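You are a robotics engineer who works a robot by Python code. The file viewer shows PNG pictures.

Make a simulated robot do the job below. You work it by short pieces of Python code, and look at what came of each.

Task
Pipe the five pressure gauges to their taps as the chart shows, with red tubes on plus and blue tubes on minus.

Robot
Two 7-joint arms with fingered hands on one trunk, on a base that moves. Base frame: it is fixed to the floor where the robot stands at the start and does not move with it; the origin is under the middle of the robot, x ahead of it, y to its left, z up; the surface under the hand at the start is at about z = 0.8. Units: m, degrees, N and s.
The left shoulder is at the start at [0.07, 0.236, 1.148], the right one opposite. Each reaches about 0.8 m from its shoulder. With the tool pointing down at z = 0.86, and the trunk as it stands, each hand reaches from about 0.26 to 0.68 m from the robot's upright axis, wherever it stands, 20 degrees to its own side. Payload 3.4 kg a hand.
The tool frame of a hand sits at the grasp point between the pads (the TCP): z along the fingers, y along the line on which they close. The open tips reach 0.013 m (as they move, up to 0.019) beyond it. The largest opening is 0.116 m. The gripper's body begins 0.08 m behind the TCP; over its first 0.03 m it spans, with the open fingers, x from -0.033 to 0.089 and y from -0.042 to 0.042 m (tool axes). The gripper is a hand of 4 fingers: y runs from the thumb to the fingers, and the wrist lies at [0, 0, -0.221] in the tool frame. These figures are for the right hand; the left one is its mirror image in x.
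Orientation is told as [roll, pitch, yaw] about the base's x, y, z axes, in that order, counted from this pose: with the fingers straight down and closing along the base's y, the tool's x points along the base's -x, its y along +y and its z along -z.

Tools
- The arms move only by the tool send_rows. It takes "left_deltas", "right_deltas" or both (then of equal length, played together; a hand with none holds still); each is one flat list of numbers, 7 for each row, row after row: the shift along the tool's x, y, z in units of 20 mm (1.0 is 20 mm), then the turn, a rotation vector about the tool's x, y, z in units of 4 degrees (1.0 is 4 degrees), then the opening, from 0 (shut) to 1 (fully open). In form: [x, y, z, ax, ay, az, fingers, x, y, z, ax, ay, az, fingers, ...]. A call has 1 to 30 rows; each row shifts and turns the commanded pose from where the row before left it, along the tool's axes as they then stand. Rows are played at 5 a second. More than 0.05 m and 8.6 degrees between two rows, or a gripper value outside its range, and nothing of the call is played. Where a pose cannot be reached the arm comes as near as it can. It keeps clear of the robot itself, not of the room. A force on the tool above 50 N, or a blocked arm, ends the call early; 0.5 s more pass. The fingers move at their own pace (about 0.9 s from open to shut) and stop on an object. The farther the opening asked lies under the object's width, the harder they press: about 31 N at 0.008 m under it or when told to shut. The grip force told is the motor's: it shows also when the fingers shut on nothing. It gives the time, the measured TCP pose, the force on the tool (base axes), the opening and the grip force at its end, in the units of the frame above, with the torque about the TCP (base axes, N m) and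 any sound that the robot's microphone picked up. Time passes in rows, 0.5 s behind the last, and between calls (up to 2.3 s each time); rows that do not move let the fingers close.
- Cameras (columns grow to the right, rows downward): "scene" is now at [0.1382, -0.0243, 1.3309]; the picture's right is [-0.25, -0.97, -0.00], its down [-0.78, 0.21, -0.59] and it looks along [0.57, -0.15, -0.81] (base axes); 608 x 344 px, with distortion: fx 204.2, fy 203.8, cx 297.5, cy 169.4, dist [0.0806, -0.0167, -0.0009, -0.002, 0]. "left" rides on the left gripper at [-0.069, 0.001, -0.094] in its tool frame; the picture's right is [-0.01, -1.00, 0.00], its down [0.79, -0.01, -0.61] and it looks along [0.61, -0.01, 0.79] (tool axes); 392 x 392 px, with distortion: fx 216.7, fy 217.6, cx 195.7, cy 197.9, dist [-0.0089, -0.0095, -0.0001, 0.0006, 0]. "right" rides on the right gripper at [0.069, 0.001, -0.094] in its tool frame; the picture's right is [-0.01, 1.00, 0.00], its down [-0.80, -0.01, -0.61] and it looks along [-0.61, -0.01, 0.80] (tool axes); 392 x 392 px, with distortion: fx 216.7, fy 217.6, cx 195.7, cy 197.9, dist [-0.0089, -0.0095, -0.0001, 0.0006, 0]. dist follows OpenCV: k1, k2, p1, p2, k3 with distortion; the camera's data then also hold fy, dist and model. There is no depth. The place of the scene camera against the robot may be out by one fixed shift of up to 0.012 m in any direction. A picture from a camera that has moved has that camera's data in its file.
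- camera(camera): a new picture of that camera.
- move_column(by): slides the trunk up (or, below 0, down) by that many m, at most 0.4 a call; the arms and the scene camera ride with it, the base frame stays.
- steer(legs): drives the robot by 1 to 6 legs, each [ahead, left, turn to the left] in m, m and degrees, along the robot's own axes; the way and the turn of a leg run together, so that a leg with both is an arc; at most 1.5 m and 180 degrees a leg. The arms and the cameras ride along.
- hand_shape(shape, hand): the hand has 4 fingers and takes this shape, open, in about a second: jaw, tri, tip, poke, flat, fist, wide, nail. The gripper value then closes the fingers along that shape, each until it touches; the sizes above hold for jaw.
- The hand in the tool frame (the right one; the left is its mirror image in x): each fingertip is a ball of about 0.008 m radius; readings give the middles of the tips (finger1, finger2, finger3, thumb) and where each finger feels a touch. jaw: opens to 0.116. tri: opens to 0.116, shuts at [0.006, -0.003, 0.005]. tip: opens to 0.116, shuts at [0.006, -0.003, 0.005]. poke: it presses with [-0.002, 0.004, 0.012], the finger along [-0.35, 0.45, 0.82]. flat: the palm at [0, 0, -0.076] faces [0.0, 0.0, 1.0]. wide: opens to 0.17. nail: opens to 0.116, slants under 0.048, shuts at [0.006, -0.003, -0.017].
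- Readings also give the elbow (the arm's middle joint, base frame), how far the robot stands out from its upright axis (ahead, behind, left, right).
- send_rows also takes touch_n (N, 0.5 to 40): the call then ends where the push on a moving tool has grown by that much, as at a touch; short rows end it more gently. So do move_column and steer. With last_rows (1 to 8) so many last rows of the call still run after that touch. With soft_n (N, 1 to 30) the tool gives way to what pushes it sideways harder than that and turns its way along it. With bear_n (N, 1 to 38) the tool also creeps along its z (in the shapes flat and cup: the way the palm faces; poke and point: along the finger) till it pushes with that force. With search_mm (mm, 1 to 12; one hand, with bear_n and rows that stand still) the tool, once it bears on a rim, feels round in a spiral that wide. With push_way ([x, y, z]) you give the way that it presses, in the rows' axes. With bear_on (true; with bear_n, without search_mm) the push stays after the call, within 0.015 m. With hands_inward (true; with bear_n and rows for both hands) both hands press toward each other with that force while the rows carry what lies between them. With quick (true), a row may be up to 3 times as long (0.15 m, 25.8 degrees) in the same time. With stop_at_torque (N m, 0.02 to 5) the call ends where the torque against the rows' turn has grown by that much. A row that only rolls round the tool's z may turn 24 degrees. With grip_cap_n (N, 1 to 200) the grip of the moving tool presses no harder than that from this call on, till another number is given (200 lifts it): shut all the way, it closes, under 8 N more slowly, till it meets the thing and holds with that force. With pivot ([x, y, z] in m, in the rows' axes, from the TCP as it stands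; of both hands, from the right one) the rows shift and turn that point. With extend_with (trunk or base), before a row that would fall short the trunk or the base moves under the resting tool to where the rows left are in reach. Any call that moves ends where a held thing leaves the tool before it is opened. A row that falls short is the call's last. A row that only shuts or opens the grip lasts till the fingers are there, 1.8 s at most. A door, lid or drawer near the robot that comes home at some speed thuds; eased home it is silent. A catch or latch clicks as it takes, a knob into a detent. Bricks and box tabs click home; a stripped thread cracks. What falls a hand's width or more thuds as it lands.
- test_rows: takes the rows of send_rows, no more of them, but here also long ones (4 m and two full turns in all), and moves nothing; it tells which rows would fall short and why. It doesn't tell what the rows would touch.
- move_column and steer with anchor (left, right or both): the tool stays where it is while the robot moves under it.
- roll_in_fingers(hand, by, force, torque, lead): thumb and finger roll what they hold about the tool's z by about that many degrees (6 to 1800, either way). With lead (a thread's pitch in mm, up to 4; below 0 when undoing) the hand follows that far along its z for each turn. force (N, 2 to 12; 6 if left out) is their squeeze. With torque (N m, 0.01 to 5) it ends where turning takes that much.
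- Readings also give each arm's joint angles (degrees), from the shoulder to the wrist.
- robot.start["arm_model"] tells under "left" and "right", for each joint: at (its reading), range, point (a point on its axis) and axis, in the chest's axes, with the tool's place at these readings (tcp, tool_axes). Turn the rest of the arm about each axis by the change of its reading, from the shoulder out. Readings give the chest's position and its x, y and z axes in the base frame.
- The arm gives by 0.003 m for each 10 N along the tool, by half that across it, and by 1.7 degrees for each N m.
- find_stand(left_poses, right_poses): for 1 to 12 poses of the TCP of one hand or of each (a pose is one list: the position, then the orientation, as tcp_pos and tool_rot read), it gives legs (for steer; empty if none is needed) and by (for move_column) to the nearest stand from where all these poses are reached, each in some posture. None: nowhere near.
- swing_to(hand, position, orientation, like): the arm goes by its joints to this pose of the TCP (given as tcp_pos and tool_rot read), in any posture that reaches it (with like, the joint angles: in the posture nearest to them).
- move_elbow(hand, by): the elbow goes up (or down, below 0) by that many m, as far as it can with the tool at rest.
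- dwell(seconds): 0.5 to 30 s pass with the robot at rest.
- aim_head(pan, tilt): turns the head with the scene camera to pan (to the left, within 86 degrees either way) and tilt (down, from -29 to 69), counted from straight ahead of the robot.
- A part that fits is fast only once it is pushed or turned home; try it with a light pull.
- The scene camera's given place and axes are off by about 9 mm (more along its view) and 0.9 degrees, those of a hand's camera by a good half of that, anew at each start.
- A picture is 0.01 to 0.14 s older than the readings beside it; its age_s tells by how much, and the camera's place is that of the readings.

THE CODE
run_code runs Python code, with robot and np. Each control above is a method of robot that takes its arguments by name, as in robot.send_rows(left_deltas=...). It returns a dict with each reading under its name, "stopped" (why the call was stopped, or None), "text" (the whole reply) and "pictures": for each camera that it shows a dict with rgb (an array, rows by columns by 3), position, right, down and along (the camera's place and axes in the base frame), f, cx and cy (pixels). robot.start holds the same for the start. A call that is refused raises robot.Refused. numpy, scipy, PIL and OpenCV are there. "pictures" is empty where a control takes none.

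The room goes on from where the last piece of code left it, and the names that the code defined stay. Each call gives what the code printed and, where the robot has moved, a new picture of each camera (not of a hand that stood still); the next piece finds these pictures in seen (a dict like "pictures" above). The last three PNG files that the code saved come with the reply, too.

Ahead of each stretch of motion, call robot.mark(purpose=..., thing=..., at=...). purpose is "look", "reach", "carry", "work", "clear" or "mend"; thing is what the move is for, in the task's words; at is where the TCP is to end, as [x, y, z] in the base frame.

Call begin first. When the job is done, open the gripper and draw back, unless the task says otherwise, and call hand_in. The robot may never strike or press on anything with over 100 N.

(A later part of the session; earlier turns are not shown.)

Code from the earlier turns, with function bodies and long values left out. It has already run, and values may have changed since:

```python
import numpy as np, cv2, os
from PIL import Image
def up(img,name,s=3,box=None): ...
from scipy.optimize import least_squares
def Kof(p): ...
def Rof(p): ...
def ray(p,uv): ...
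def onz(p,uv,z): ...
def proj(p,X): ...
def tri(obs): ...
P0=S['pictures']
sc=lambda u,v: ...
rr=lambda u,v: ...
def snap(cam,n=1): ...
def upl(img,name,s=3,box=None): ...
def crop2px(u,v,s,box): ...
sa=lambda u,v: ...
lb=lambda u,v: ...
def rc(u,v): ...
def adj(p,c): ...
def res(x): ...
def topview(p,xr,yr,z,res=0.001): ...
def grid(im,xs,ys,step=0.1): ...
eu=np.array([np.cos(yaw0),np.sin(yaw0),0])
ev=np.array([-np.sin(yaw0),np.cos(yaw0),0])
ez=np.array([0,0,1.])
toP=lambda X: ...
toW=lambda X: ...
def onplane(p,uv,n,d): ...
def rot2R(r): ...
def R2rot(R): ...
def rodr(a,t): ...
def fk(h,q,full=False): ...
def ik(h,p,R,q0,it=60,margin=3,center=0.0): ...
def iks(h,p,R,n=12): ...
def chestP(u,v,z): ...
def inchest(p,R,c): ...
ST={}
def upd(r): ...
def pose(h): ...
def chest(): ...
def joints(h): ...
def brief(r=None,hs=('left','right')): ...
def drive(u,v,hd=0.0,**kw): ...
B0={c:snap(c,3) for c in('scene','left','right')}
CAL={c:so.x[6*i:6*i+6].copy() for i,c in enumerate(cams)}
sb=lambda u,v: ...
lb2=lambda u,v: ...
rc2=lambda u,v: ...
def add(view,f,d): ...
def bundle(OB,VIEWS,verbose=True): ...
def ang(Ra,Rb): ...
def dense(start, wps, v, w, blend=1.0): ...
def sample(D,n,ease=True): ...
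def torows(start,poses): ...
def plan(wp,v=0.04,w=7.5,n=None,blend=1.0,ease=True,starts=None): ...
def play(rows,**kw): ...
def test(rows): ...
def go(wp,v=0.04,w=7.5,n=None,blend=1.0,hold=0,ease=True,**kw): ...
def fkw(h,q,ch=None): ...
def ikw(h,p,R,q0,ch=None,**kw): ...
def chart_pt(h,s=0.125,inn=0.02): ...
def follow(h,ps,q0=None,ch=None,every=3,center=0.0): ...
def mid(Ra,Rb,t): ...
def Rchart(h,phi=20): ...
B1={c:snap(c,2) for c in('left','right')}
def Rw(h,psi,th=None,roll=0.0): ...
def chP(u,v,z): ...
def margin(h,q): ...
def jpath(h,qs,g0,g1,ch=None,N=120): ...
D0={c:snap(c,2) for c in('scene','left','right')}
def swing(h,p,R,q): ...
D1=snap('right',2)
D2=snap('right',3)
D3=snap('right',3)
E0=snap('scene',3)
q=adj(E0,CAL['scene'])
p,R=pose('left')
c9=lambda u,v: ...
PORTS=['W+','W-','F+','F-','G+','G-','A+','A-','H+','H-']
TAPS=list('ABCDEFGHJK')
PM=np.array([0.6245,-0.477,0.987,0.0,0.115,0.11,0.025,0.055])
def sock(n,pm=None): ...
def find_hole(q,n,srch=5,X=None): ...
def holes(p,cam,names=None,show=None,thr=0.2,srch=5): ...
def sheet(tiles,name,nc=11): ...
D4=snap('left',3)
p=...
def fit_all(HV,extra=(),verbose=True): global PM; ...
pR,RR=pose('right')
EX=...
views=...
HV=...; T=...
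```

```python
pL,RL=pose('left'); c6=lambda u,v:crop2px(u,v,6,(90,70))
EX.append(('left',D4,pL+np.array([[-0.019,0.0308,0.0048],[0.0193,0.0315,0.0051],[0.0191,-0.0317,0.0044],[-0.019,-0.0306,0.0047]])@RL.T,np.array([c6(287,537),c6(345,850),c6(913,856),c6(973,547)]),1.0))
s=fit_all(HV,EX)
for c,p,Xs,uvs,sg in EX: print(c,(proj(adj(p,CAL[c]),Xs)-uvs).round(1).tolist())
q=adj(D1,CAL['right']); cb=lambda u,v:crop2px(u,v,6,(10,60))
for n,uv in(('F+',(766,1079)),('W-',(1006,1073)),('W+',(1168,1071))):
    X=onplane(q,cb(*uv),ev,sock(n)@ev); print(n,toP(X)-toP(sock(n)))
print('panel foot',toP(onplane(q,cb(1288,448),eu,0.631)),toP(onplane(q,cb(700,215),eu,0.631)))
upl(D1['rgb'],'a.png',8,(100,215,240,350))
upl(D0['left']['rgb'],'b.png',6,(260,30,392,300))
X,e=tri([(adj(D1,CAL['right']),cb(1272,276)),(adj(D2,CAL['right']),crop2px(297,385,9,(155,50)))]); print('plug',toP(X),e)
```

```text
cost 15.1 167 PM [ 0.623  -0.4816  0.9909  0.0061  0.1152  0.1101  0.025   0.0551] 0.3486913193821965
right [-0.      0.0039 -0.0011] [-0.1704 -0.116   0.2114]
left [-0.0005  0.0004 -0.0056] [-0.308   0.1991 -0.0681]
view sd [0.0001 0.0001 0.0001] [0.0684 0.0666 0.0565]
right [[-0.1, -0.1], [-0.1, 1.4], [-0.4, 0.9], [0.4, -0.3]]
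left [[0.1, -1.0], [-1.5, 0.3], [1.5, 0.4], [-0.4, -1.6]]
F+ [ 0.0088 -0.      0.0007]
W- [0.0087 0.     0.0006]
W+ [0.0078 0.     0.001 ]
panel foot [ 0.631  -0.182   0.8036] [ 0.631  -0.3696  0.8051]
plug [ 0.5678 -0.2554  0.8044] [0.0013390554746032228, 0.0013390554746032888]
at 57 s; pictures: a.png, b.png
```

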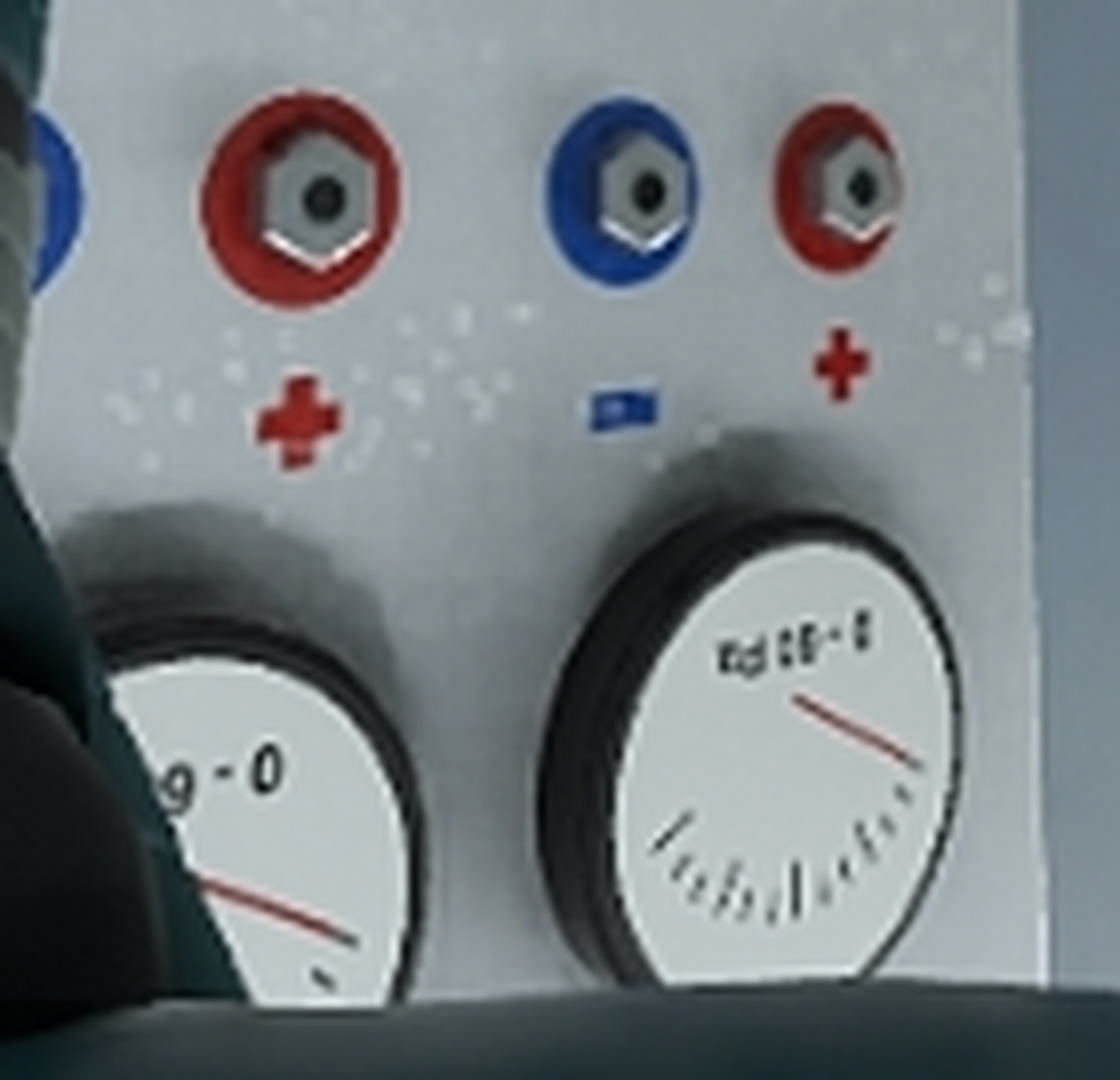

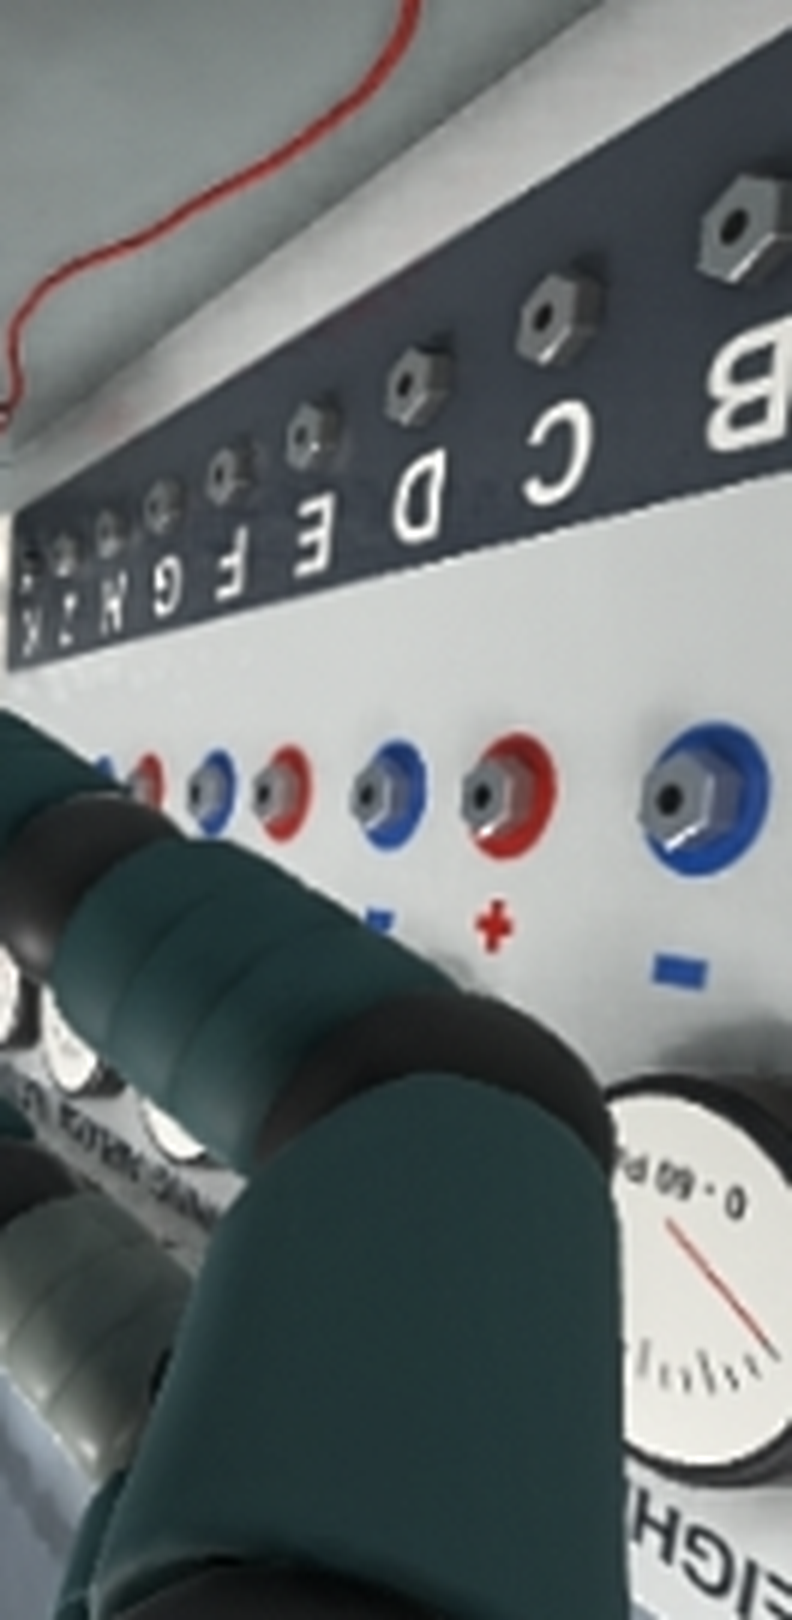

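```python
from scipy.ndimage import map_coordinates
PL=dict(R=0.0076,L=0.027,pin=0.014,rp=0.0028,fer=0.010,rf=0.0045); ZT=0.801
def colness(rgb,col):
    f=rgb.astype(np.float32)
    if col=='red': return (f[...,0]-np.maximum(f[...,1],f[...,2]))/(f.sum(2)/3+25)
    return (f[...,2]-np.maximum(f[...,1],f[...,0]))/(f.sum(2)/3+25)
def basis(a):
    b=np.cross(a,[0.01,0.02,1.]); b/=np.linalg.norm(b); return b,np.cross(a,b)
def circ(c,a,r,n=24):
    b,d=basis(a); t=np.linspace(0,2*np.pi,n,endpoint=False); return c+r*(np.outer(np.cos(t),b)+np.outer(np.sin(t),d))
def outline(q,c,a,R,L,step=1.0):
    X=np.r_[circ(c-a*L/2,a,R),circ(c+a*L/2,a,R)]; uv=proj(q,X); idx=cv2.convexHull(uv.astype(np.float32),returnPoints=False)[:,0]
    cen=uv.mean(0); out=[]
    for i,j in zip(idx,np.roll(idx,-1)):
        d=uv[j]-uv[i]; l=np.linalg.norm(d)
        if l<1e-6: continue
        n=np.array([d[1],-d[0]])/l; n*=np.sign(n@(uv[i]-cen)); m=max(1,int(round(l/step)))
        for t in (np.arange(m)+.5)/m: out.append((i,j,t,n[0],n[1],min(1,l/m)))
    return np.array(out),uv
def inpoly(uv,pts,pad=0.0):
    hull=cv2.convexHull(uv.astype(np.float32)); return np.array([cv2.pointPolygonTest(hull,(float(x),float(y)),True)>-pad for x,y in pts])
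def edge_fit(q,col,par,x0,prior,rng_=(4,3,2,2),mask=None):
    C=colness(q['rgb'],col); x=np.array(x0,float)
    for rg in rng_:
        c,a,R,L=par(x); O,uv=outline(q,c,a,R,L); I=O[:,0].astype(int);J=O[:,1].astype(int);t=O[:,2:3];n=O[:,3:5]
        pts=uv[I]*(1-t)+uv[J]*t; s=np.arange(-rg-1.5,rg+1.51,0.25)
        G=pts[:,None]+s[None,:,None]*n[:,None]; pr=map_coordinates(C,[G[...,1],G[...,0]],order=1,mode='nearest')
        dv=pr[:,:-6]-pr[:,6:]; k=dv.argmax(1); st=dv.max(1); sm=s[3:-3]
        w=np.clip(dv-0.7*st[:,None],0,None); off=(w*sm).sum(1)/(w.sum(1)+1e-9)
        outv=pr[np.arange(len(k)),np.minimum(k+8,len(s)-1)]
        ok=(st>0.3*np.percentile(st,80))&(st>0.05)&(k>0)&(k<dv.shape[1]-1)&(outv<0.5*pr.max(1))
        toward=(q['position']-c)@a
        if toward<0: occ=proj(q,np.r_[circ(c-a*L/2,a,PL['rf']),circ(c-a*(L/2+PL['fer']+0.003),a,PL['rf']*0.8)])
        else: occ=proj(q,np.r_[circ(c+a*L/2,a,PL['rp']),circ(c+a*(L/2+PL['pin']),a,PL['rp'])])
        ok&=~inpoly(occ,pts,1.5)
        if mask is not None: ok&=~mask(pts)
        tg=pts+off[:,None]*n
        def res(y):
            c,a,R,L=par(y); u=proj(q,np.r_[circ(c-a*L/2,a,R),circ(c+a*L/2,a,R)]); p_=u[I]*(1-t)+u[J]*t
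            return np.r_[(((p_-tg)*n).sum(1)*np.sqrt(O[:,5]))[ok]/0.6,prior(y)]
        so_=least_squares(res,x,loss='soft_l1',x_scale=0.01); x=so_.x
    return x,tg[ok],float(np.sqrt(np.mean(so_.fun[:ok.sum()]**2))*0.6) if ok.any() else 9,float(ok.mean())
def draw_plug(q,c,a,tg=None,s=8,half=36,R=None,L=None):
    R=R or PL['R']; L=L or PL['L']; m=np.round(proj(q,c)[0]).astype(int)
    im=cv2.getRectSubPix(q['rgb'],(2*half+1,2*half+1),(float(m[0]),float(m[1]))); im=np.clip((im/255.)**0.75*255,0,255).astype(np.uint8); im=cv2.resize(im,None,fx=s,fy=s,interpolation=cv2.INTER_CUBIC)
    f=lambda uv:np.round((uv-m+half+.5)*s-.5).astype(np.int32)
    for d,r,colr in((-L/2,R,(255,255,0)),(L/2,R,(0,255,255)),(L/2+PL['pin'],PL['rp'],(0,255,0)),(-L/2-PL['fer'],0.0034,(255,128,255))):
        cv2.polylines(im,[f(proj(q,circ(c+a*d,a,r)))],True,colr,1,cv2.LINE_AA)
    if tg is not None:
        for u in f(tg): cv2.circle(im,(int(u[0]),int(u[1])),1,(255,255,255),-1)
    return im
def avec(psi,el=0.0):
    return toW([np.cos(el)*np.cos(psi),np.cos(el)*np.sin(psi),np.sin(el)])
q=adj(D2,CAL['right']); ims=[]
for col,uvc,psi in(('red',crop2px(297,385,9,(155,50)),94),('blue',crop2px(1430,515,9,(155,50)),-95)):
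    c0=toP(onz(q,uvc,0.808))
    par=lambda x:(toW([x[0],x[1],0.808]),avec(x[2]),x[3],x[4])
    x,tg,rms,fr=edge_fit(q,col,par,[c0[0],c0[1],np.radians(psi),0.0076,0.027],lambda y:[])
    print(x,np.degrees(x[2]),rms,fr); ims.append(draw_plug(q,*par(x)[:2],tg,R=x[3],L=x[4]))
q=adj(D1,CAL['right']); c0=toP(onz(q,cb(1272,276),0.808))
x,tg,rms,fr=edge_fit(q,'red',par,[c0[0],c0[1],np.radians(94),0.0076,0.027],lambda y:[]); print(x,np.degrees(x[2]),rms,fr); ims.append(draw_plug(q,*par(x)[:2],tg,R=x[3],L=x[4]))
Image.fromarray(np.hstack(ims)).save('a.png')
print('gauge rim',toP(onplane(q,crop2px(805,512,8,(100,215)),eu,0.612)))
```

```text
[ 0.5654 -0.2635  1.6588  0.0061  0.0242] 95.04078359562263 0.32356825687851165 0.7884615384615384
[ 0.479  -0.2275 -1.6261  0.0064  0.0242] -93.16753550453576 0.4521392499554915 0.7894736842105263
[ 0.5696 -0.2468  0.8805  0.0055 -0.014 ] 50.45090480098946 0.5180498530940557 0.20253164556962025
gauge rim [ 0.612  -0.2604  1.0464]
at 57 s; pictures: a.png
```

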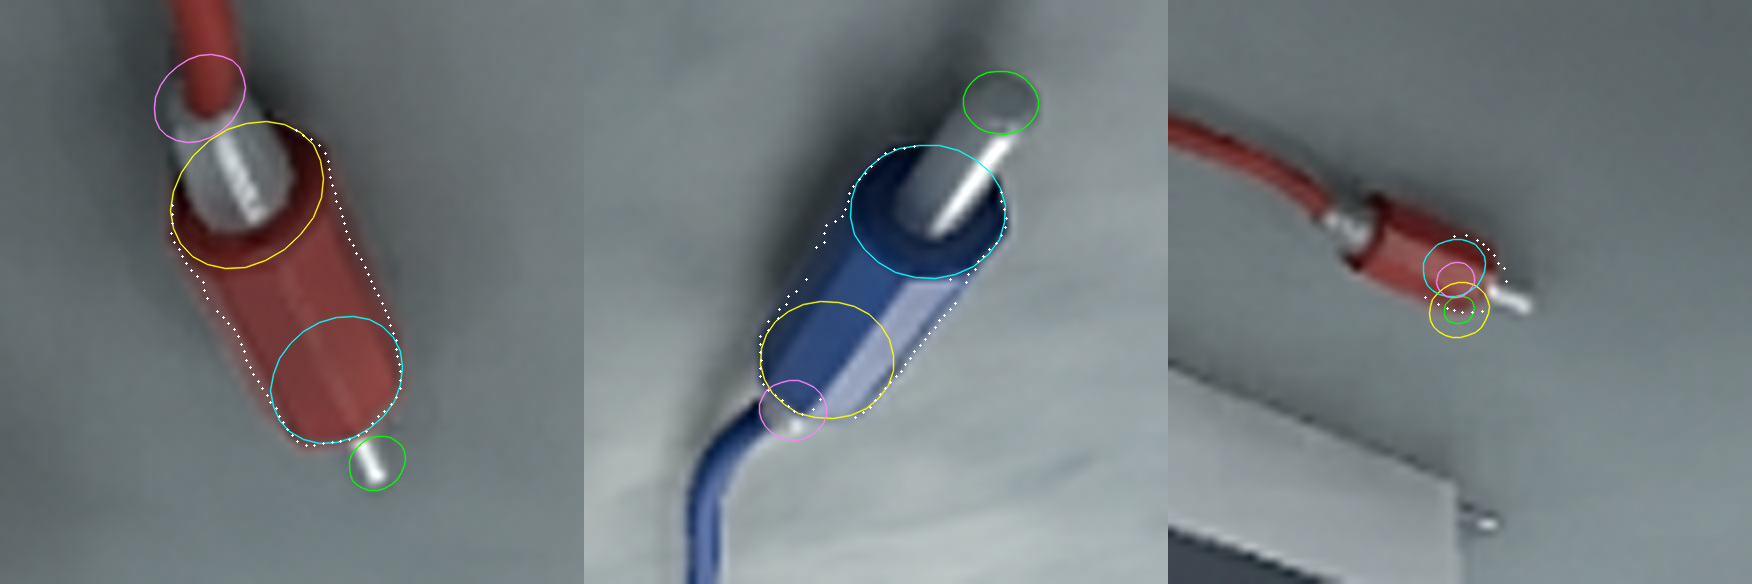

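```python
TH=57.0; PL.update(R=0.0064,L=0.025)
PIN={'right':np.array([0.019,0,0.0042]),'left':np.array([-0.019,0,0.0045])}
def tcp_for(h,pw,R): return np.array(pw)-R@PIN[h]
def pinch(h):
    p,R=pose(h); return p+R@PIN[h]
h='right'; Rg=Rw(h,88); pc=toW([0.5655,-0.261,0.809]); a=avec(np.radians(95))
hov=tcp_for(h,pc-a*0.0075+[0,0,0.035],Rg)
rows,ps=plan({h:[(hov,Rg,0.27)]},v=0.02,w=5); follow(h,ps[h],every=2); print(test(rows)['text'])
r=play(rows); brief(r,[h])
F1=snap(h,3); q=adj(F1,CAL[h]); ims=[]
for z in(0.804,0.807,0.810):
  for p_ in(D2,F1):
    q=adj(p_,CAL[h]); par=lambda x:(toW([x[0],x[1],z]),avec(x[2]),x[3],x[4])
    c0=toP(onplane(q,proj(q,toW([0.5654,-0.2635,0.808]))[0],ez,z))
    x,tg,rms,fr=edge_fit(q,'red',par,[c0[0],c0[1],np.radians(95),0.0064,0.025],lambda y:[(y[3]-0.0064)/0.001,(y[4]-0.025)/0.003],rng_=(6,4,3,2,2)); print(z,x,np.degrees(x[2]).round(1),round(rms,2),round(fr,2))
    if z==0.807: ims.append(draw_plug(q,*par(x)[:2],tg,R=x[3],L=x[4]))
Image.fromarray(np.hstack(ims)).save('a.png')
```

```text
0 [ 0.559 -0.273  0.874] [  52.   11.  -66.   63.   82.  -51. -138.] e 0.000 0.0 wr [ 0.54 -0.43  1.03] el [ 0.31 -0.62  1.08]
    2 [ 0.563 -0.266  0.867] [  49.    7.  -61.   54.   92.  -52. -156.] e 0.000 0.0 wr [ 0.55 -0.44  1.  ] el [ 0.3  -0.61  1.07]
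    4 [ 0.566 -0.262  0.862] [  46.    1.  -48.   45.   90.  -57. -169.] e 0.002 0.4 wr [ 0.56 -0.45  0.99] el [ 0.3  -0.58  1.06]
every row is in reach
right fingertips at the last pose, as now bent (base frame): [[0.526, -0.317, 0.844], [0.529, -0.297, 0.876], [0.557, -0.3, 0.877], [0.555, -0.321, 0.845]]
t 58.5 stopped: None {"right joints allow a turn about the tool's z of": [350.0, 0.0]}
  right P [ 0.5681 -0.2625  0.8625] rotP [ -0.3 -57.2  88.1] F [ 0.  -0.3  0.9] w 0.0306 gf 0.0 q [  48.    3.  -55.   44.   98.  -55. -171.]
  chest [ 0.0197 -0.3621  1.2347] hdg -0.37
0.804 [ 0.5666 -0.2581  1.6588  0.0064  0.0253] 95.0 0.32 0.79
0.804 [ 0.5649 -0.2528  1.6628  0.0064  0.0297] 95.3 0.84 0.8
0.807 [ 0.5657 -0.2622  1.6587  0.0062  0.0245] 95.0 0.32 0.79
0.807 [ 0.5648 -0.2598  1.6623  0.0061  0.028 ] 95.2 0.84 0.8
0.81 [ 0.5648 -0.2662  1.6587  0.006   0.0238] 95.0 0.32 0.79
0.81 [ 0.5646 -0.2667  1.6619  0.0057  0.0263] 95.2 0.85 0.78
at 59 s; pictures: scene, right, a.png
```

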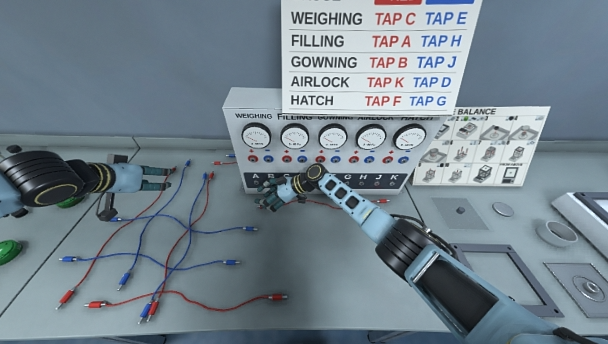

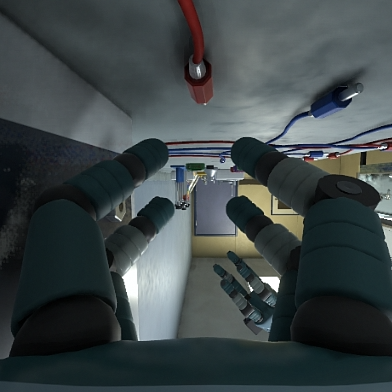

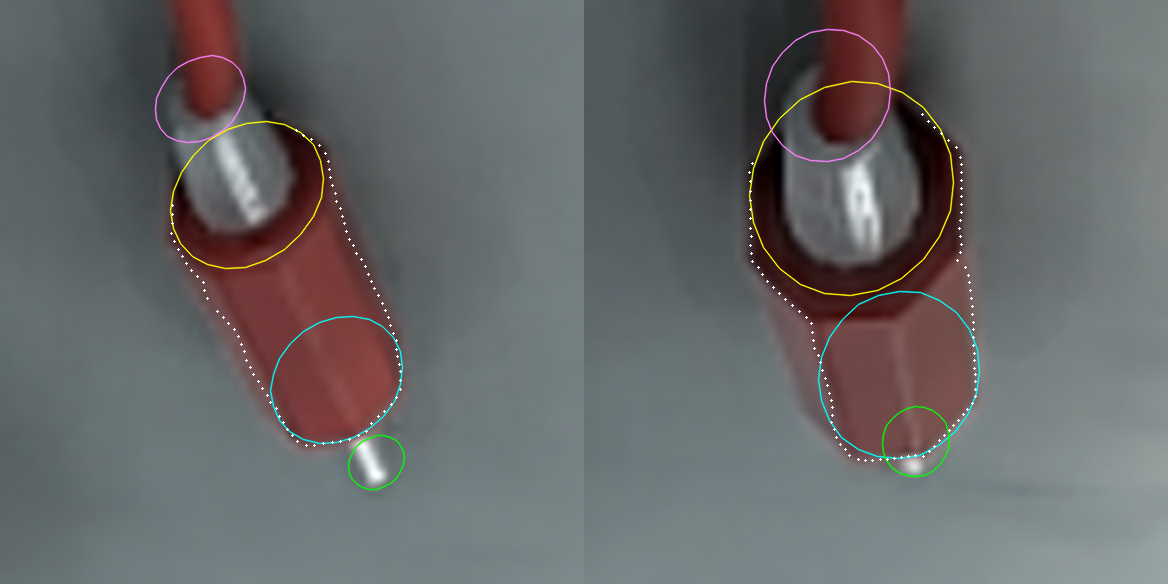

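```python
def octa(c,a,R,roll=0.0):
    b=np.cross(ez,a); b/=np.linalg.norm(b); d=np.cross(a,b); t=roll+np.pi/8+np.arange(8)*np.pi/4
    return c+R/np.cos(np.pi/8)*(np.outer(np.cos(t),b)+np.outer(np.sin(t),d))
def prism(c,a,R,L,roll): return np.r_[octa(c-a*L/2,a,R,roll),octa(c+a*L/2,a,R,roll)]
def chroma(rgb,col):
    f=rgb.astype(np.float32)
    c=(f[...,0]-0.5*(f[...,1]+f[...,2])) if col=='red' else (f[...,2]-0.65*f[...,1]-0.35*f[...,0])
    return c+(0.06 if col=='red' else -0.06)*f.mean(2)
def edge_fit(q,col,par,x0,prior,rng_=(5,3,2,2),mask=None):
    C=chroma(q['rgb'],col); x=np.array(x0,float)
    for rg in rng_:
        c,a,R,L,ro=par(x); uv=proj(q,prism(c,a,R,L,ro)); idx=cv2.convexHull(uv.astype(np.float32),returnPoints=False)[:,0]; cen=uv.mean(0); O=[]
        for i,j in zip(idx,np.roll(idx,-1)):
            d=uv[j]-uv[i]; l=np.linalg.norm(d)
            if l<0.5: continue
            n=np.array([d[1],-d[0]])/l; n*=np.sign(n@(uv[i]-cen)); m=max(1,int(round(l)))
            O+=[(i,j,t,n[0],n[1]) for t in (np.arange(m)+.5)/m]
        O=np.array(O); I=O[:,0].astype(int);J=O[:,1].astype(int);t=O[:,2:3];n=O[:,3:5]
        pts=uv[I]*(1-t)+uv[J]*t; s=np.arange(-rg-3,rg+3.01,0.2)
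        G=pts[:,None]+s[None,:,None]*n[:,None]; pr=map_coordinates(C,[G[...,1],G[...,0]],order=1,mode='nearest')
        off=np.zeros(len(pts)); ok=np.zeros(len(pts),bool)
        for i,v in enumerate(pr):
            bg=v[-6:].mean()
            if bg>12: continue
            up_=np.nonzero(v>max(bg,-5)+9)[0]
            if not len(up_): continue
            k=up_[-1]
            if k<12 or k>len(s)-8: continue
            inner=v[max(k-13,0):k-5].mean(); outer=v[k+3:k+11].mean()
            if inner-outer<12: continue
            lv=(inner+outer)/2; kk=np.nonzero(v[:k+6]>lv)[0][-1]
            off[i]=s[kk]+0.2*(v[kk]-lv)/max(v[kk]-v[kk+1],1e-3) if v[kk+1]<=lv else s[kk]; ok[i]=True
        if (q['position']-c)@a<0: occ=proj(q,np.r_[circ(c-a*L/2,a,PL['rf']),circ(c-a*(L/2+PL['fer']),a,PL['rf']*0.8)])
        else: occ=proj(q,np.r_[circ(c+a*L/2,a,PL['rp']),circ(c+a*(L/2+PL['pin']),a,PL['rp'])])
        ok&=~inpoly(occ,pts,1.5)
        if mask is not None: ok&=~mask(pts)
        tg=pts+off[:,None]*n
        def res(y):
            u=proj(q,prism(*par(y))); p_=u[I]*(1-t)+u[J]*t
            return np.r_[((p_-tg)*n).sum(1)[ok]/0.5,prior(y)]
        if ok.sum()<6: return x,tg[ok],9,0
        so_=least_squares(res,x,loss='soft_l1',x_scale=0.01); x=so_.x
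    return x,tg[ok],float(np.median(np.abs(so_.fun[:ok.sum()]))*0.5),float(ok.mean())
def draw_plug(q,c,a,R,L,ro,tg=None,s=8,half=36):
    m=np.round(proj(q,c)[0]).astype(int)
    im=cv2.getRectSubPix(q['rgb'],(2*half+1,2*half+1),(float(m[0]),float(m[1]))); im=np.clip((im/255.)**0.7*255,0,255).astype(np.uint8); im=cv2.resize(im,None,fx=s,fy=s,interpolation=cv2.INTER_CUBIC)
    f=lambda uv:np.round((uv-m+half+.5)*s-.5).astype(np.int32)
    for X,colr in((octa(c-a*L/2,a,R,ro),(255,255,0)),(octa(c+a*L/2,a,R,ro),(0,255,255)),(circ(c+a*(L/2+PL['pin']),a,PL['rp']),(0,255,0)),(circ(c-a*(L/2+PL['fer']),a,0.0032),(255,128,255))):
        cv2.polylines(im,[f(proj(q,X))],True,colr,1,cv2.LINE_AA)
    if tg is not None:
        for u in f(tg): cv2.circle(im,(int(u[0]),int(u[1])),1,(255,255,255),-1)
    return im
ims=[]
for z in(0.804,0.807,0.810):
  for p_ in(D1,D2,F1):
    q=adj(p_,CAL[h]); par=lambda x:(toW([x[0],x[1],z]),avec(x[2]),x[3],x[4],0.0)
    c0=toP(onplane(q,proj(q,toW([0.5654,-0.2625,0.808]) if p_ is not D1 else toW([0.566,-0.258,0.806]))[0],ez,z))
    x,tg,rms,fr=edge_fit(q,'red',par,[c0[0],c0[1],np.radians(95),0.0064,0.025],lambda y:[(y[3]-0.0064)/0.001,(y[4]-0.025)/0.003],rng_=(6,4,3,2,2)); print(z,x,np.degrees(x[2]).round(1),round(rms,2),round(fr,2))
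    if z==0.807: ims.append(draw_plug(q,*par(x),tg))
Image.fromarray(np.hstack(ims)).save('a.png')
rows,ps=plan({h:[(pose(h)[0]+[0,0,-0.038],Rg,0.27)]},v=0.01); print(test(rows)['text'])
```

```text
0.804 [ 0.5709 -0.2536  1.6486  0.0069  0.0225] 94.5 0.08 0.81
0.804 [ 0.5668 -0.2579  1.6507  0.0066  0.0257] 94.6 0.08 0.8
0.804 [ 0.5651 -0.2522  1.6437  0.0069  0.0274] 94.2 0.08 0.7
0.807 [ 0.5676 -0.2572  1.6475  0.0068  0.0223] 94.4 0.08 0.81
0.807 [ 0.5659 -0.262   1.6507  0.0064  0.0249] 94.6 0.08 0.8
0.807 [ 0.565  -0.2592  1.6436  0.0066  0.0259] 94.2 0.09 0.7
0.81 [ 0.5643 -0.2607  1.6487  0.0067  0.0219] 94.5 0.07 0.81
0.81 [ 0.5651 -0.2661  1.6504  0.0062  0.0241] 94.6 0.08 0.8
0.81 [ 0.5649 -0.2663  1.6437  0.0062  0.0244] 94.2 0.08 0.7
right hand would fall short: row 2, 3, 4 (row 2: joint 7 at its end (1 is at the shoulder); short by 0.01 m and 0.0 degrees; another posture of the arm reaches the last pose; with extend_with the robot looks for a place from which the rows are in reach)
right fingertips at the last pose, as now bent (base frame): [[0.518, -0.315, 0.806], [0.519, -0.295, 0.838], [0.566, -0.3, 0.838], [0.564, -0.321, 0.806]]
at 59 s; pictures: scene, a.png
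```

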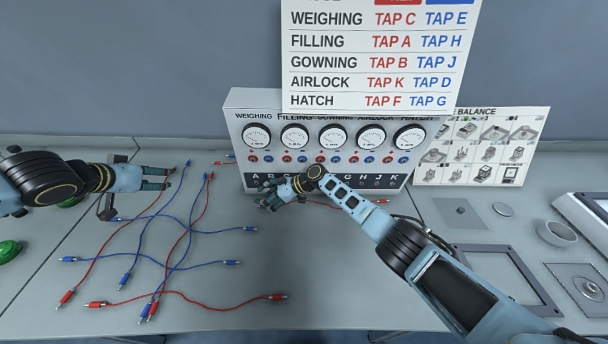

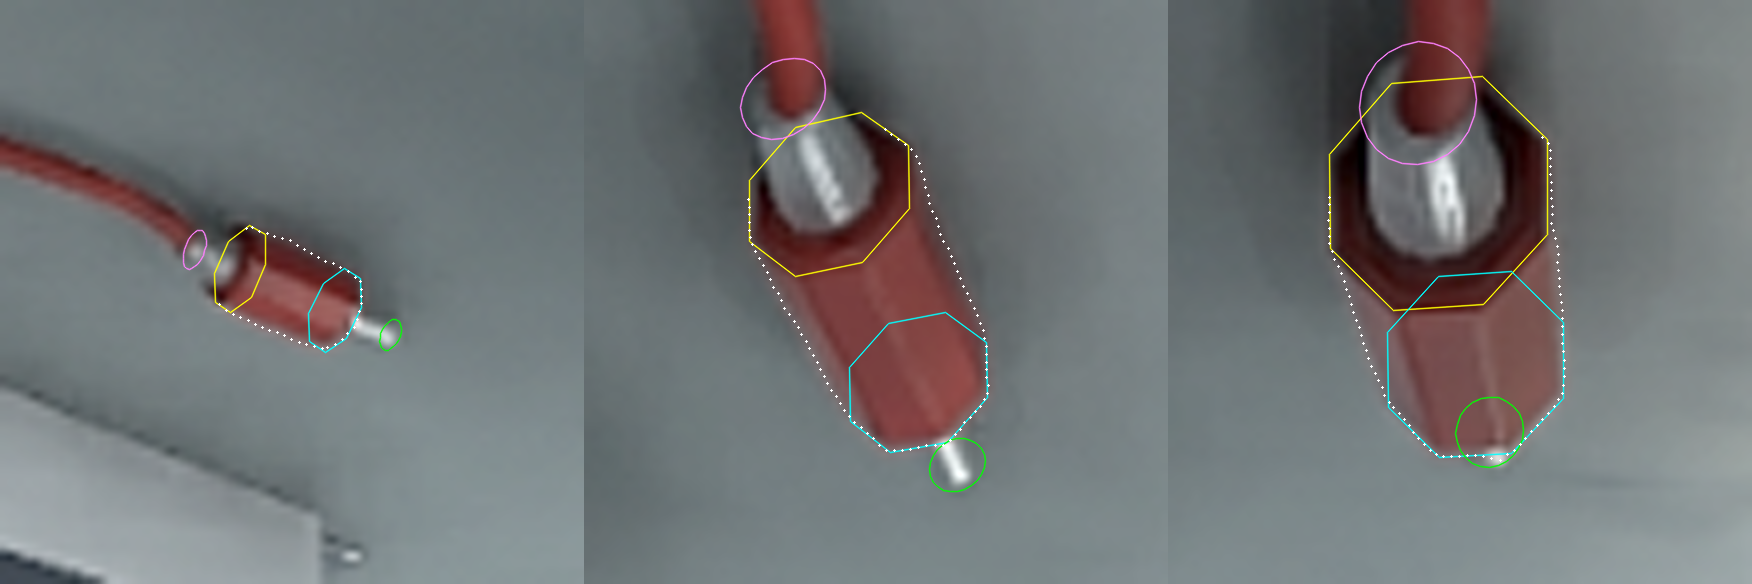

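```python
PL.update(R=0.0063,L=0.024)
r=robot.move_column(by=-0.085,anchor='right'); brief(r)
pc=toW([0.5650,-0.2655,0.8095]); a=avec(np.radians(94.4)); pw=pc-a*(0.012-0.0047)
t1=tcp_for(h,np.r_[pw[:2],0.818],Rg)
rows,ps=plan({h:[(t1,Rg,0.24)]},v=0.01); t=test(rows); print(t['text'])
if 'every row' in t['text']:
    r=play(rows); brief(r,[h]); print('pinch',toP(pinch(h)),toP(pw))
    F2=snap(h,2)
    r=go({h:[(t1+[0,0,-0.012],Rg,0.24)]},n=8,ease=False,touch_n=2.5); brief(r,[h]); print('pinch',toP(pinch(h)),r['right_fingertips'])
```

```text
t 60.5 stopped: None {}
  left P [0.5202 0.001  0.9348] rotP [  0.2  42.8 172. ] F [-0.8 -0.4  0.9] w 0.0456 gf 0.1 q [ 18.  99. -33. 124.  62. -36. -51.]
  right P [ 0.5674 -0.2625  0.863 ] rotP [ -0.4 -57.1  88. ] F [ 0.5 -0.5 -0.6] w 0.0307 gf 0.0 q [  53.   10.  -57.   62.   96.  -56. -154.]
  chest [ 0.0183 -0.3619  1.1532] hdg -0.37
every row is in reach
right fingertips at the last pose, as now bent (base frame): [[0.516, -0.318, 0.817], [0.518, -0.297, 0.849], [0.564, -0.303, 0.849], [0.563, -0.323, 0.817]]
t 61.6 stopped: None {"right joints allow a turn about the tool's z of": [340.0, -10.0]}
  right P [ 0.5657 -0.2662  0.8358] rotP [ -0.1 -57.3  88.6] F [-0.7 -0.1 -0.1] w 0.0278 gf 0.0 q [  51.    9.  -57.   58.   96.  -56. -159.]
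  chest [ 0.0182 -0.3619  1.1531] hdg -0.37
pinch [ 0.5655 -0.2729  0.8175] [ 0.5656 -0.2728  0.8095]
t 64.0 stopped: stopped in row 8 (right hand): the force on the tool changed by as much as was asked; the commanded pose now lies on the row's line, as far along as the tool got {"right joints allow a turn about the tool's z of": [340.0, -10.0], 'stopped in row 8 (right hand)': "the force on the tool changed by as much as was asked; the commanded pose now lies on the row's line, as far along as the tool got"}
  right P [ 0.5659 -0.265   0.8274] rotP [  0.2 -57.1  87.8] F [-0.1  0.2  0.3] w 0.0278 gf 0.0 q [  50.    9.  -57.   57.   96.  -56. -160.]
  chest [ 0.0182 -0.3619  1.1531] hdg -0.37
pinch [ 0.5656 -0.2718  0.8092] [[0.0189, 0.0222, 0.0045], [-0.0188, 0.022, 0.0053], [-0.0192, -0.0212, 0.0055], [0.0178, -0.0215, 0.0059]]
at 64 s; pictures: scene, right, left
```

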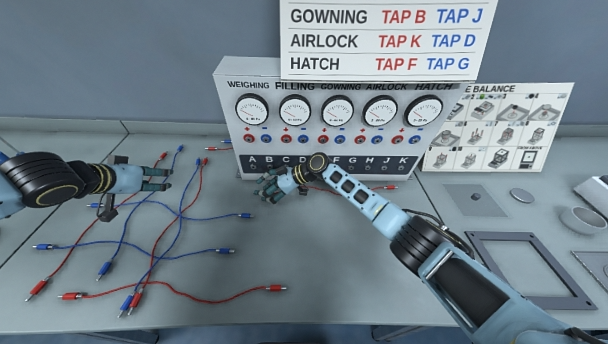

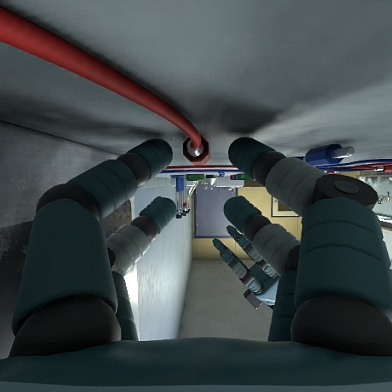

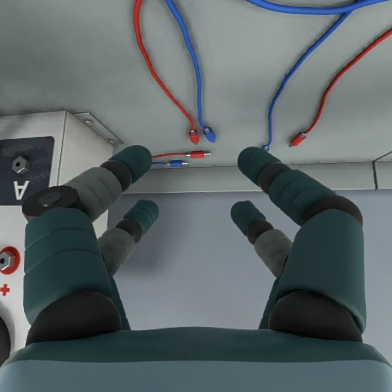

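```python
F3=snap(h,2)
r=play({h:np.array([[0,0,0,0,0,0,0.0]])},grip_cap_n=28); brief(r,[h]); print(r['right_fingertips'])
F4=snap(h,3); upl(F4['rgb'],'a.png',8,(130,100,270,240))
```

```text
t 64.9 stopped: None {'left_mean force': [0.24, -0.03, -0.02], 'right_mean force': [-0.19, -0.27, 0.28], 'right_touch': [[0.0199, 0.0107, 0.0084], None, None, [0.0194, -0.0064, 0.0066]], "right joints allow a turn about the tool's z of": [340.0, -10.0]}
  right P [ 0.5657 -0.265   0.8278] rotP [  0.2 -57.1  87.8] F [-0.4  0.5  0.3] w 0.0073 gf 0.1 q [  50.    9.  -57.   57.   96.  -56. -160.]
  chest [ 0.018  -0.362   1.1531] hdg -0.37
[[0.0183, 0.0138, 0.0049], [-0.0185, 0.0117, 0.0054], [-0.0196, -0.012, 0.0052], [0.019, -0.0121, 0.005]]
at 65 s; pictures: scene, right, a.png
```

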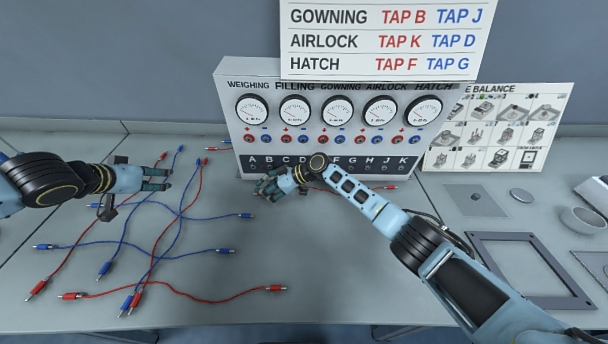

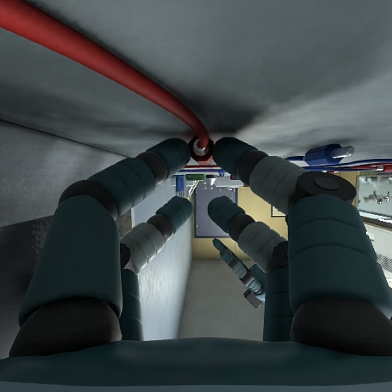

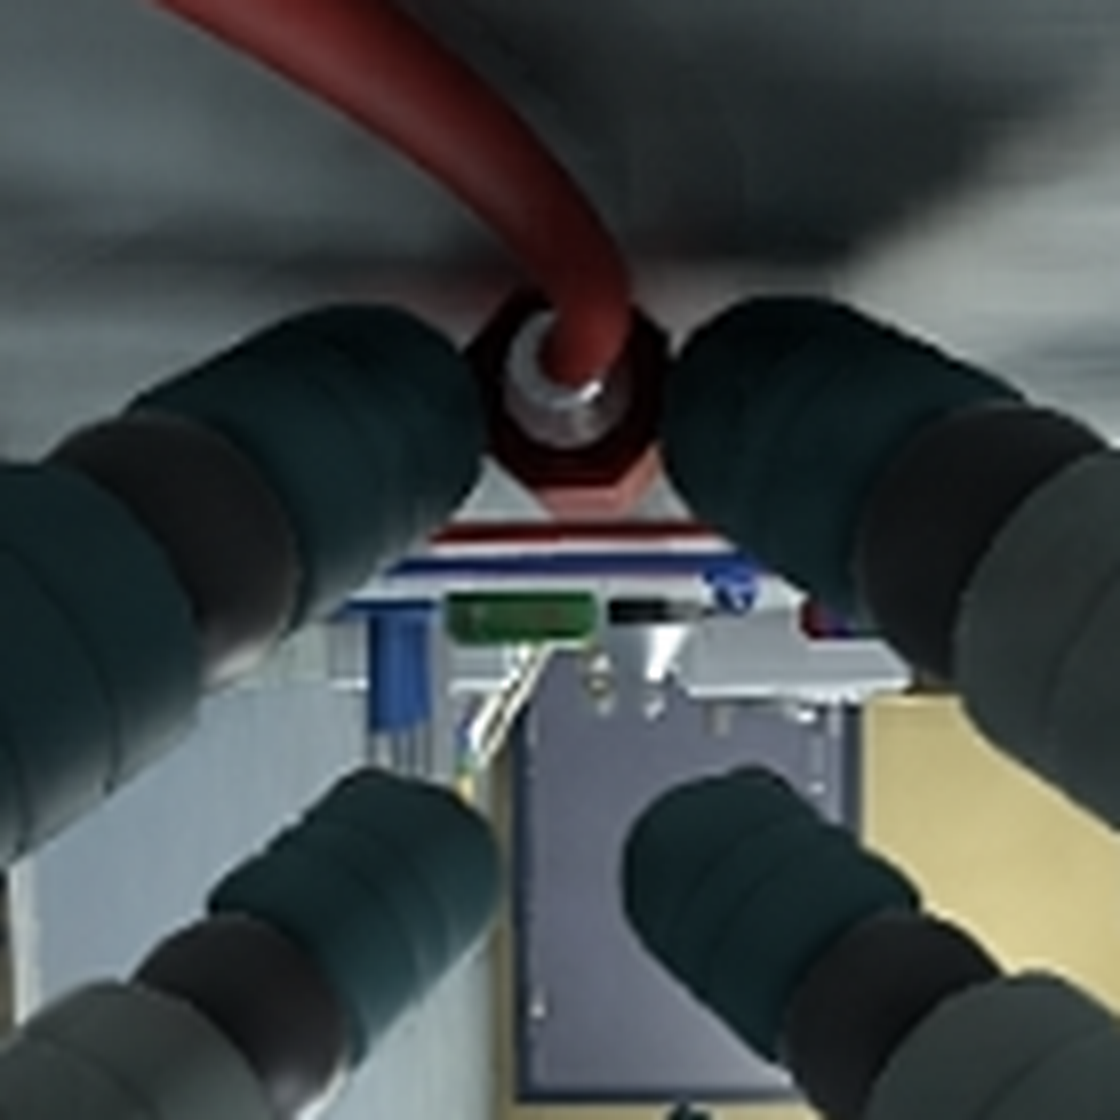

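```python
r=robot.dwell(seconds=0.5); brief(r,[h]); print(r['right_fingertips'])
F4=snap(h,3); upl(F4['rgb'],'a.png',8,(130,100,270,240))
```

```text
t 65.4 stopped: None {'left_mean force': [0.1, -0.09, -0.01], 'right_mean force': [-0.49, 0.16, 0.66], 'right_touch': [[0.0189, 0.007, 0.0052], None, None, [0.0187, -0.0057, 0.0044]]}
  right P [ 0.5658 -0.265   0.8274] rotP [  0.2 -57.1  87.8] F [-0.7  0.1 -0.2] w 0.0067 gf 12.6 q [  50.    9.  -57.   57.   96.  -56. -160.]
  chest [ 0.0181 -0.3619  1.1531] hdg -0.37
[[0.0192, 0.0131, 0.004], [-0.0194, 0.0067, 0.0035], [-0.0189, -0.0058, 0.0042], [0.0187, -0.012, 0.0039]]
at 65 s; pictures: scene, a.png
```

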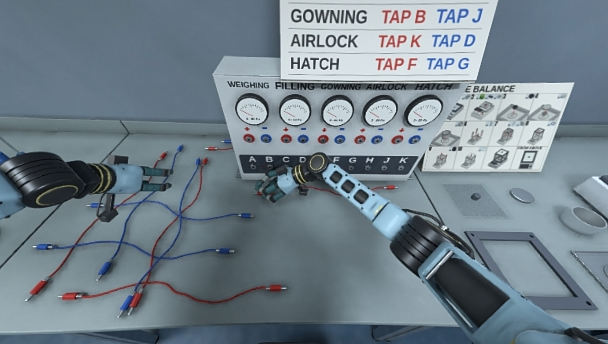

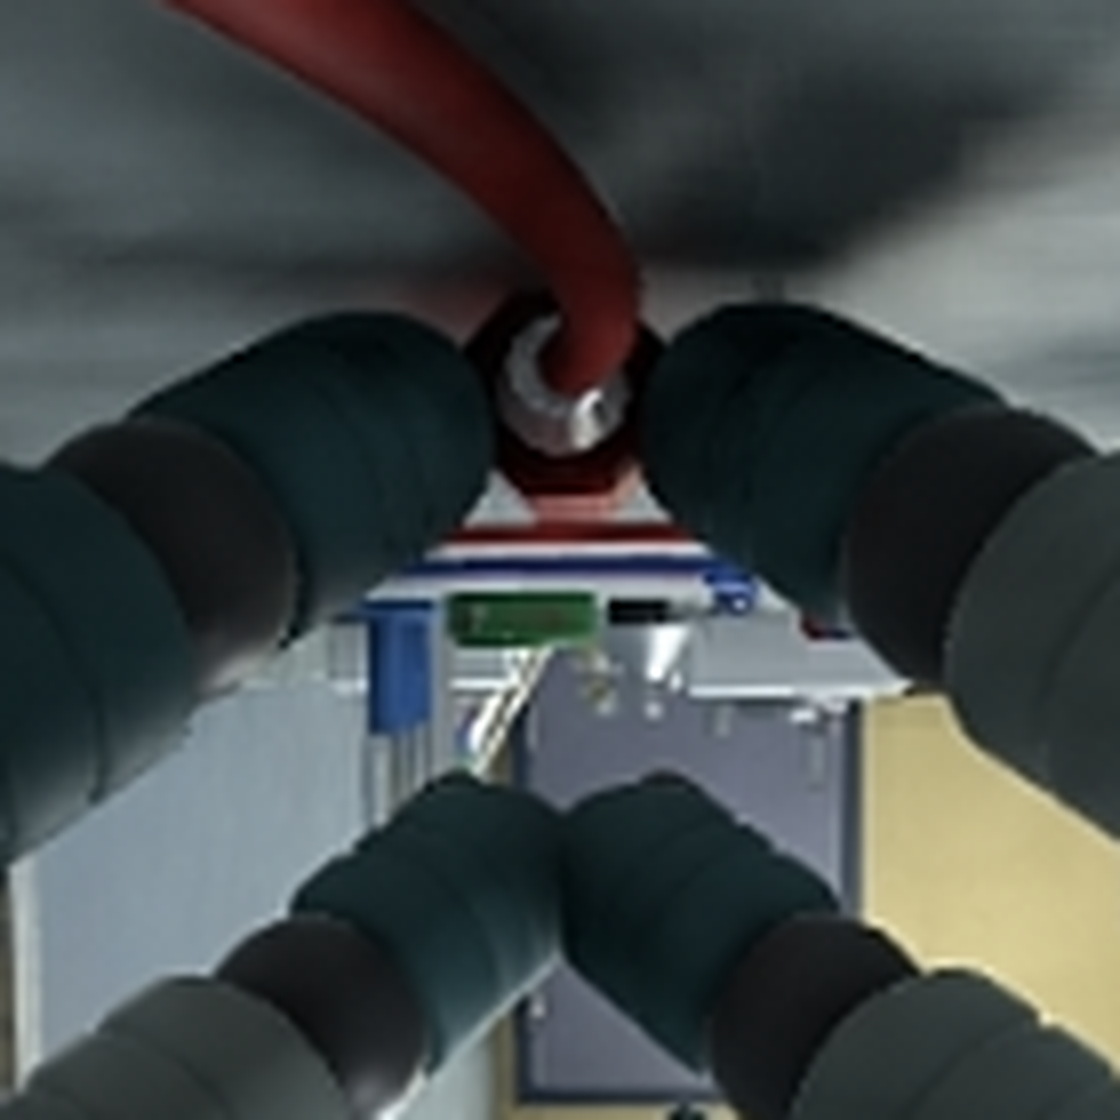

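```python
A_=sock('A'); print(toP(A_))
robot.mark(purpose='carry',thing='red tube, first plug to tap A',at=tcp_for(h,A_-0.02*eu,Rw(h,0)).tolist())
p,R=pose(h)
wp={h:[(p+toW([-0.01,0.005,0.035]),R,0),(tcp_for(h,toW([0.425,-0.135,0.865]),Rw(h,62)),Rw(h,62),0),(tcp_for(h,A_+toW([-0.085,0,0.03]),Rw(h,-4)),Rw(h,-4),0)]}
rows,ps=plan(wp,v=0.03,w=6); follow(h,ps[h],every=4,center=0.02); t=test(rows); print(t['text'])
if 'every row' in t['text']:
    r=play(rows); brief(r,[h]); print(r['right_fingertips'])
    G1=snap(h,3); upl(G1['rgb'],'a.png',8,(130,60,270,240))
```

```text
[ 0.6215 -0.2337  0.8757]
    0 [ 0.563 -0.263  0.837] [  50.    9.  -55.   58.   94.  -57. -158.] e 0.000 0.0 wr [ 0.56 -0.45  0.96] el [ 0.3  -0.62  0.99]
    4 [ 0.5   -0.202  0.872] [  47.   14.  -66.   87.   67.  -42. -114.] e 0.000 0.0 wr [ 0.46 -0.38  0.99] el [ 0.29 -0.64  0.98]
    8 [ 0.434 -0.135  0.885] [ 40.   3. -73.  98.  19. -51. -65.] e 0.000 0.0 wr [ 0.34 -0.29  1.01] el [ 0.27 -0.59  0.95]
    12 [ 0.472 -0.169  0.899] [ 38.  -1. -71.  99.  -2. -67. -44.] e 0.000 0.0 wr [ 0.32 -0.28  1.02] el [ 0.26 -0.57  0.94]
    16 [ 0.512 -0.206  0.913] [ 39.  -8. -70.  92. -14. -82. -30.] e 0.000 0.0 wr [ 0.33 -0.25  1.03] el [ 0.26 -0.54  0.95]
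    20 [ 0.543 -0.234  0.924] [ 44. -15. -68.  81. -19. -92. -20.] e 0.000 0.0 wr [ 0.36 -0.22  1.04] el [ 0.27 -0.5   0.97]
every row is in reach
right fingertips at the last pose, as now bent (base frame): [[0.515, -0.269, 0.905], [0.534, -0.278, 0.938], [0.533, -0.29, 0.937], [0.512, -0.292, 0.905]]
t 67.8 stopped: stopped in row 10 (right hand): the held thing left the tool; the commanded pose is now the measured one {"right joints allow a turn about the tool's z of": [70.0, -240.0], 'stopped in row 10 (right hand)': 'the held thing left the tool; the commanded pose is now the measured one'}
  right P [ 0.449  -0.1504  0.878 ] rotP [  0.2 -56.7  65.9] F [ 0.  -0.1 -0.4] w 0.0 gf 8.9 q [ 40.   6. -69.  96.  32. -48. -80.]
  chest [ 0.0184 -0.3623  1.1531] hdg -0.37
[[0.0191, 0.0083, 0.0047], [-0.0193, 0.0064, 0.0044], [-0.019, -0.0069, 0.0052], [0.019, -0.0063, 0.0043]]
at 68 s; pictures: scene, right, a.png
```

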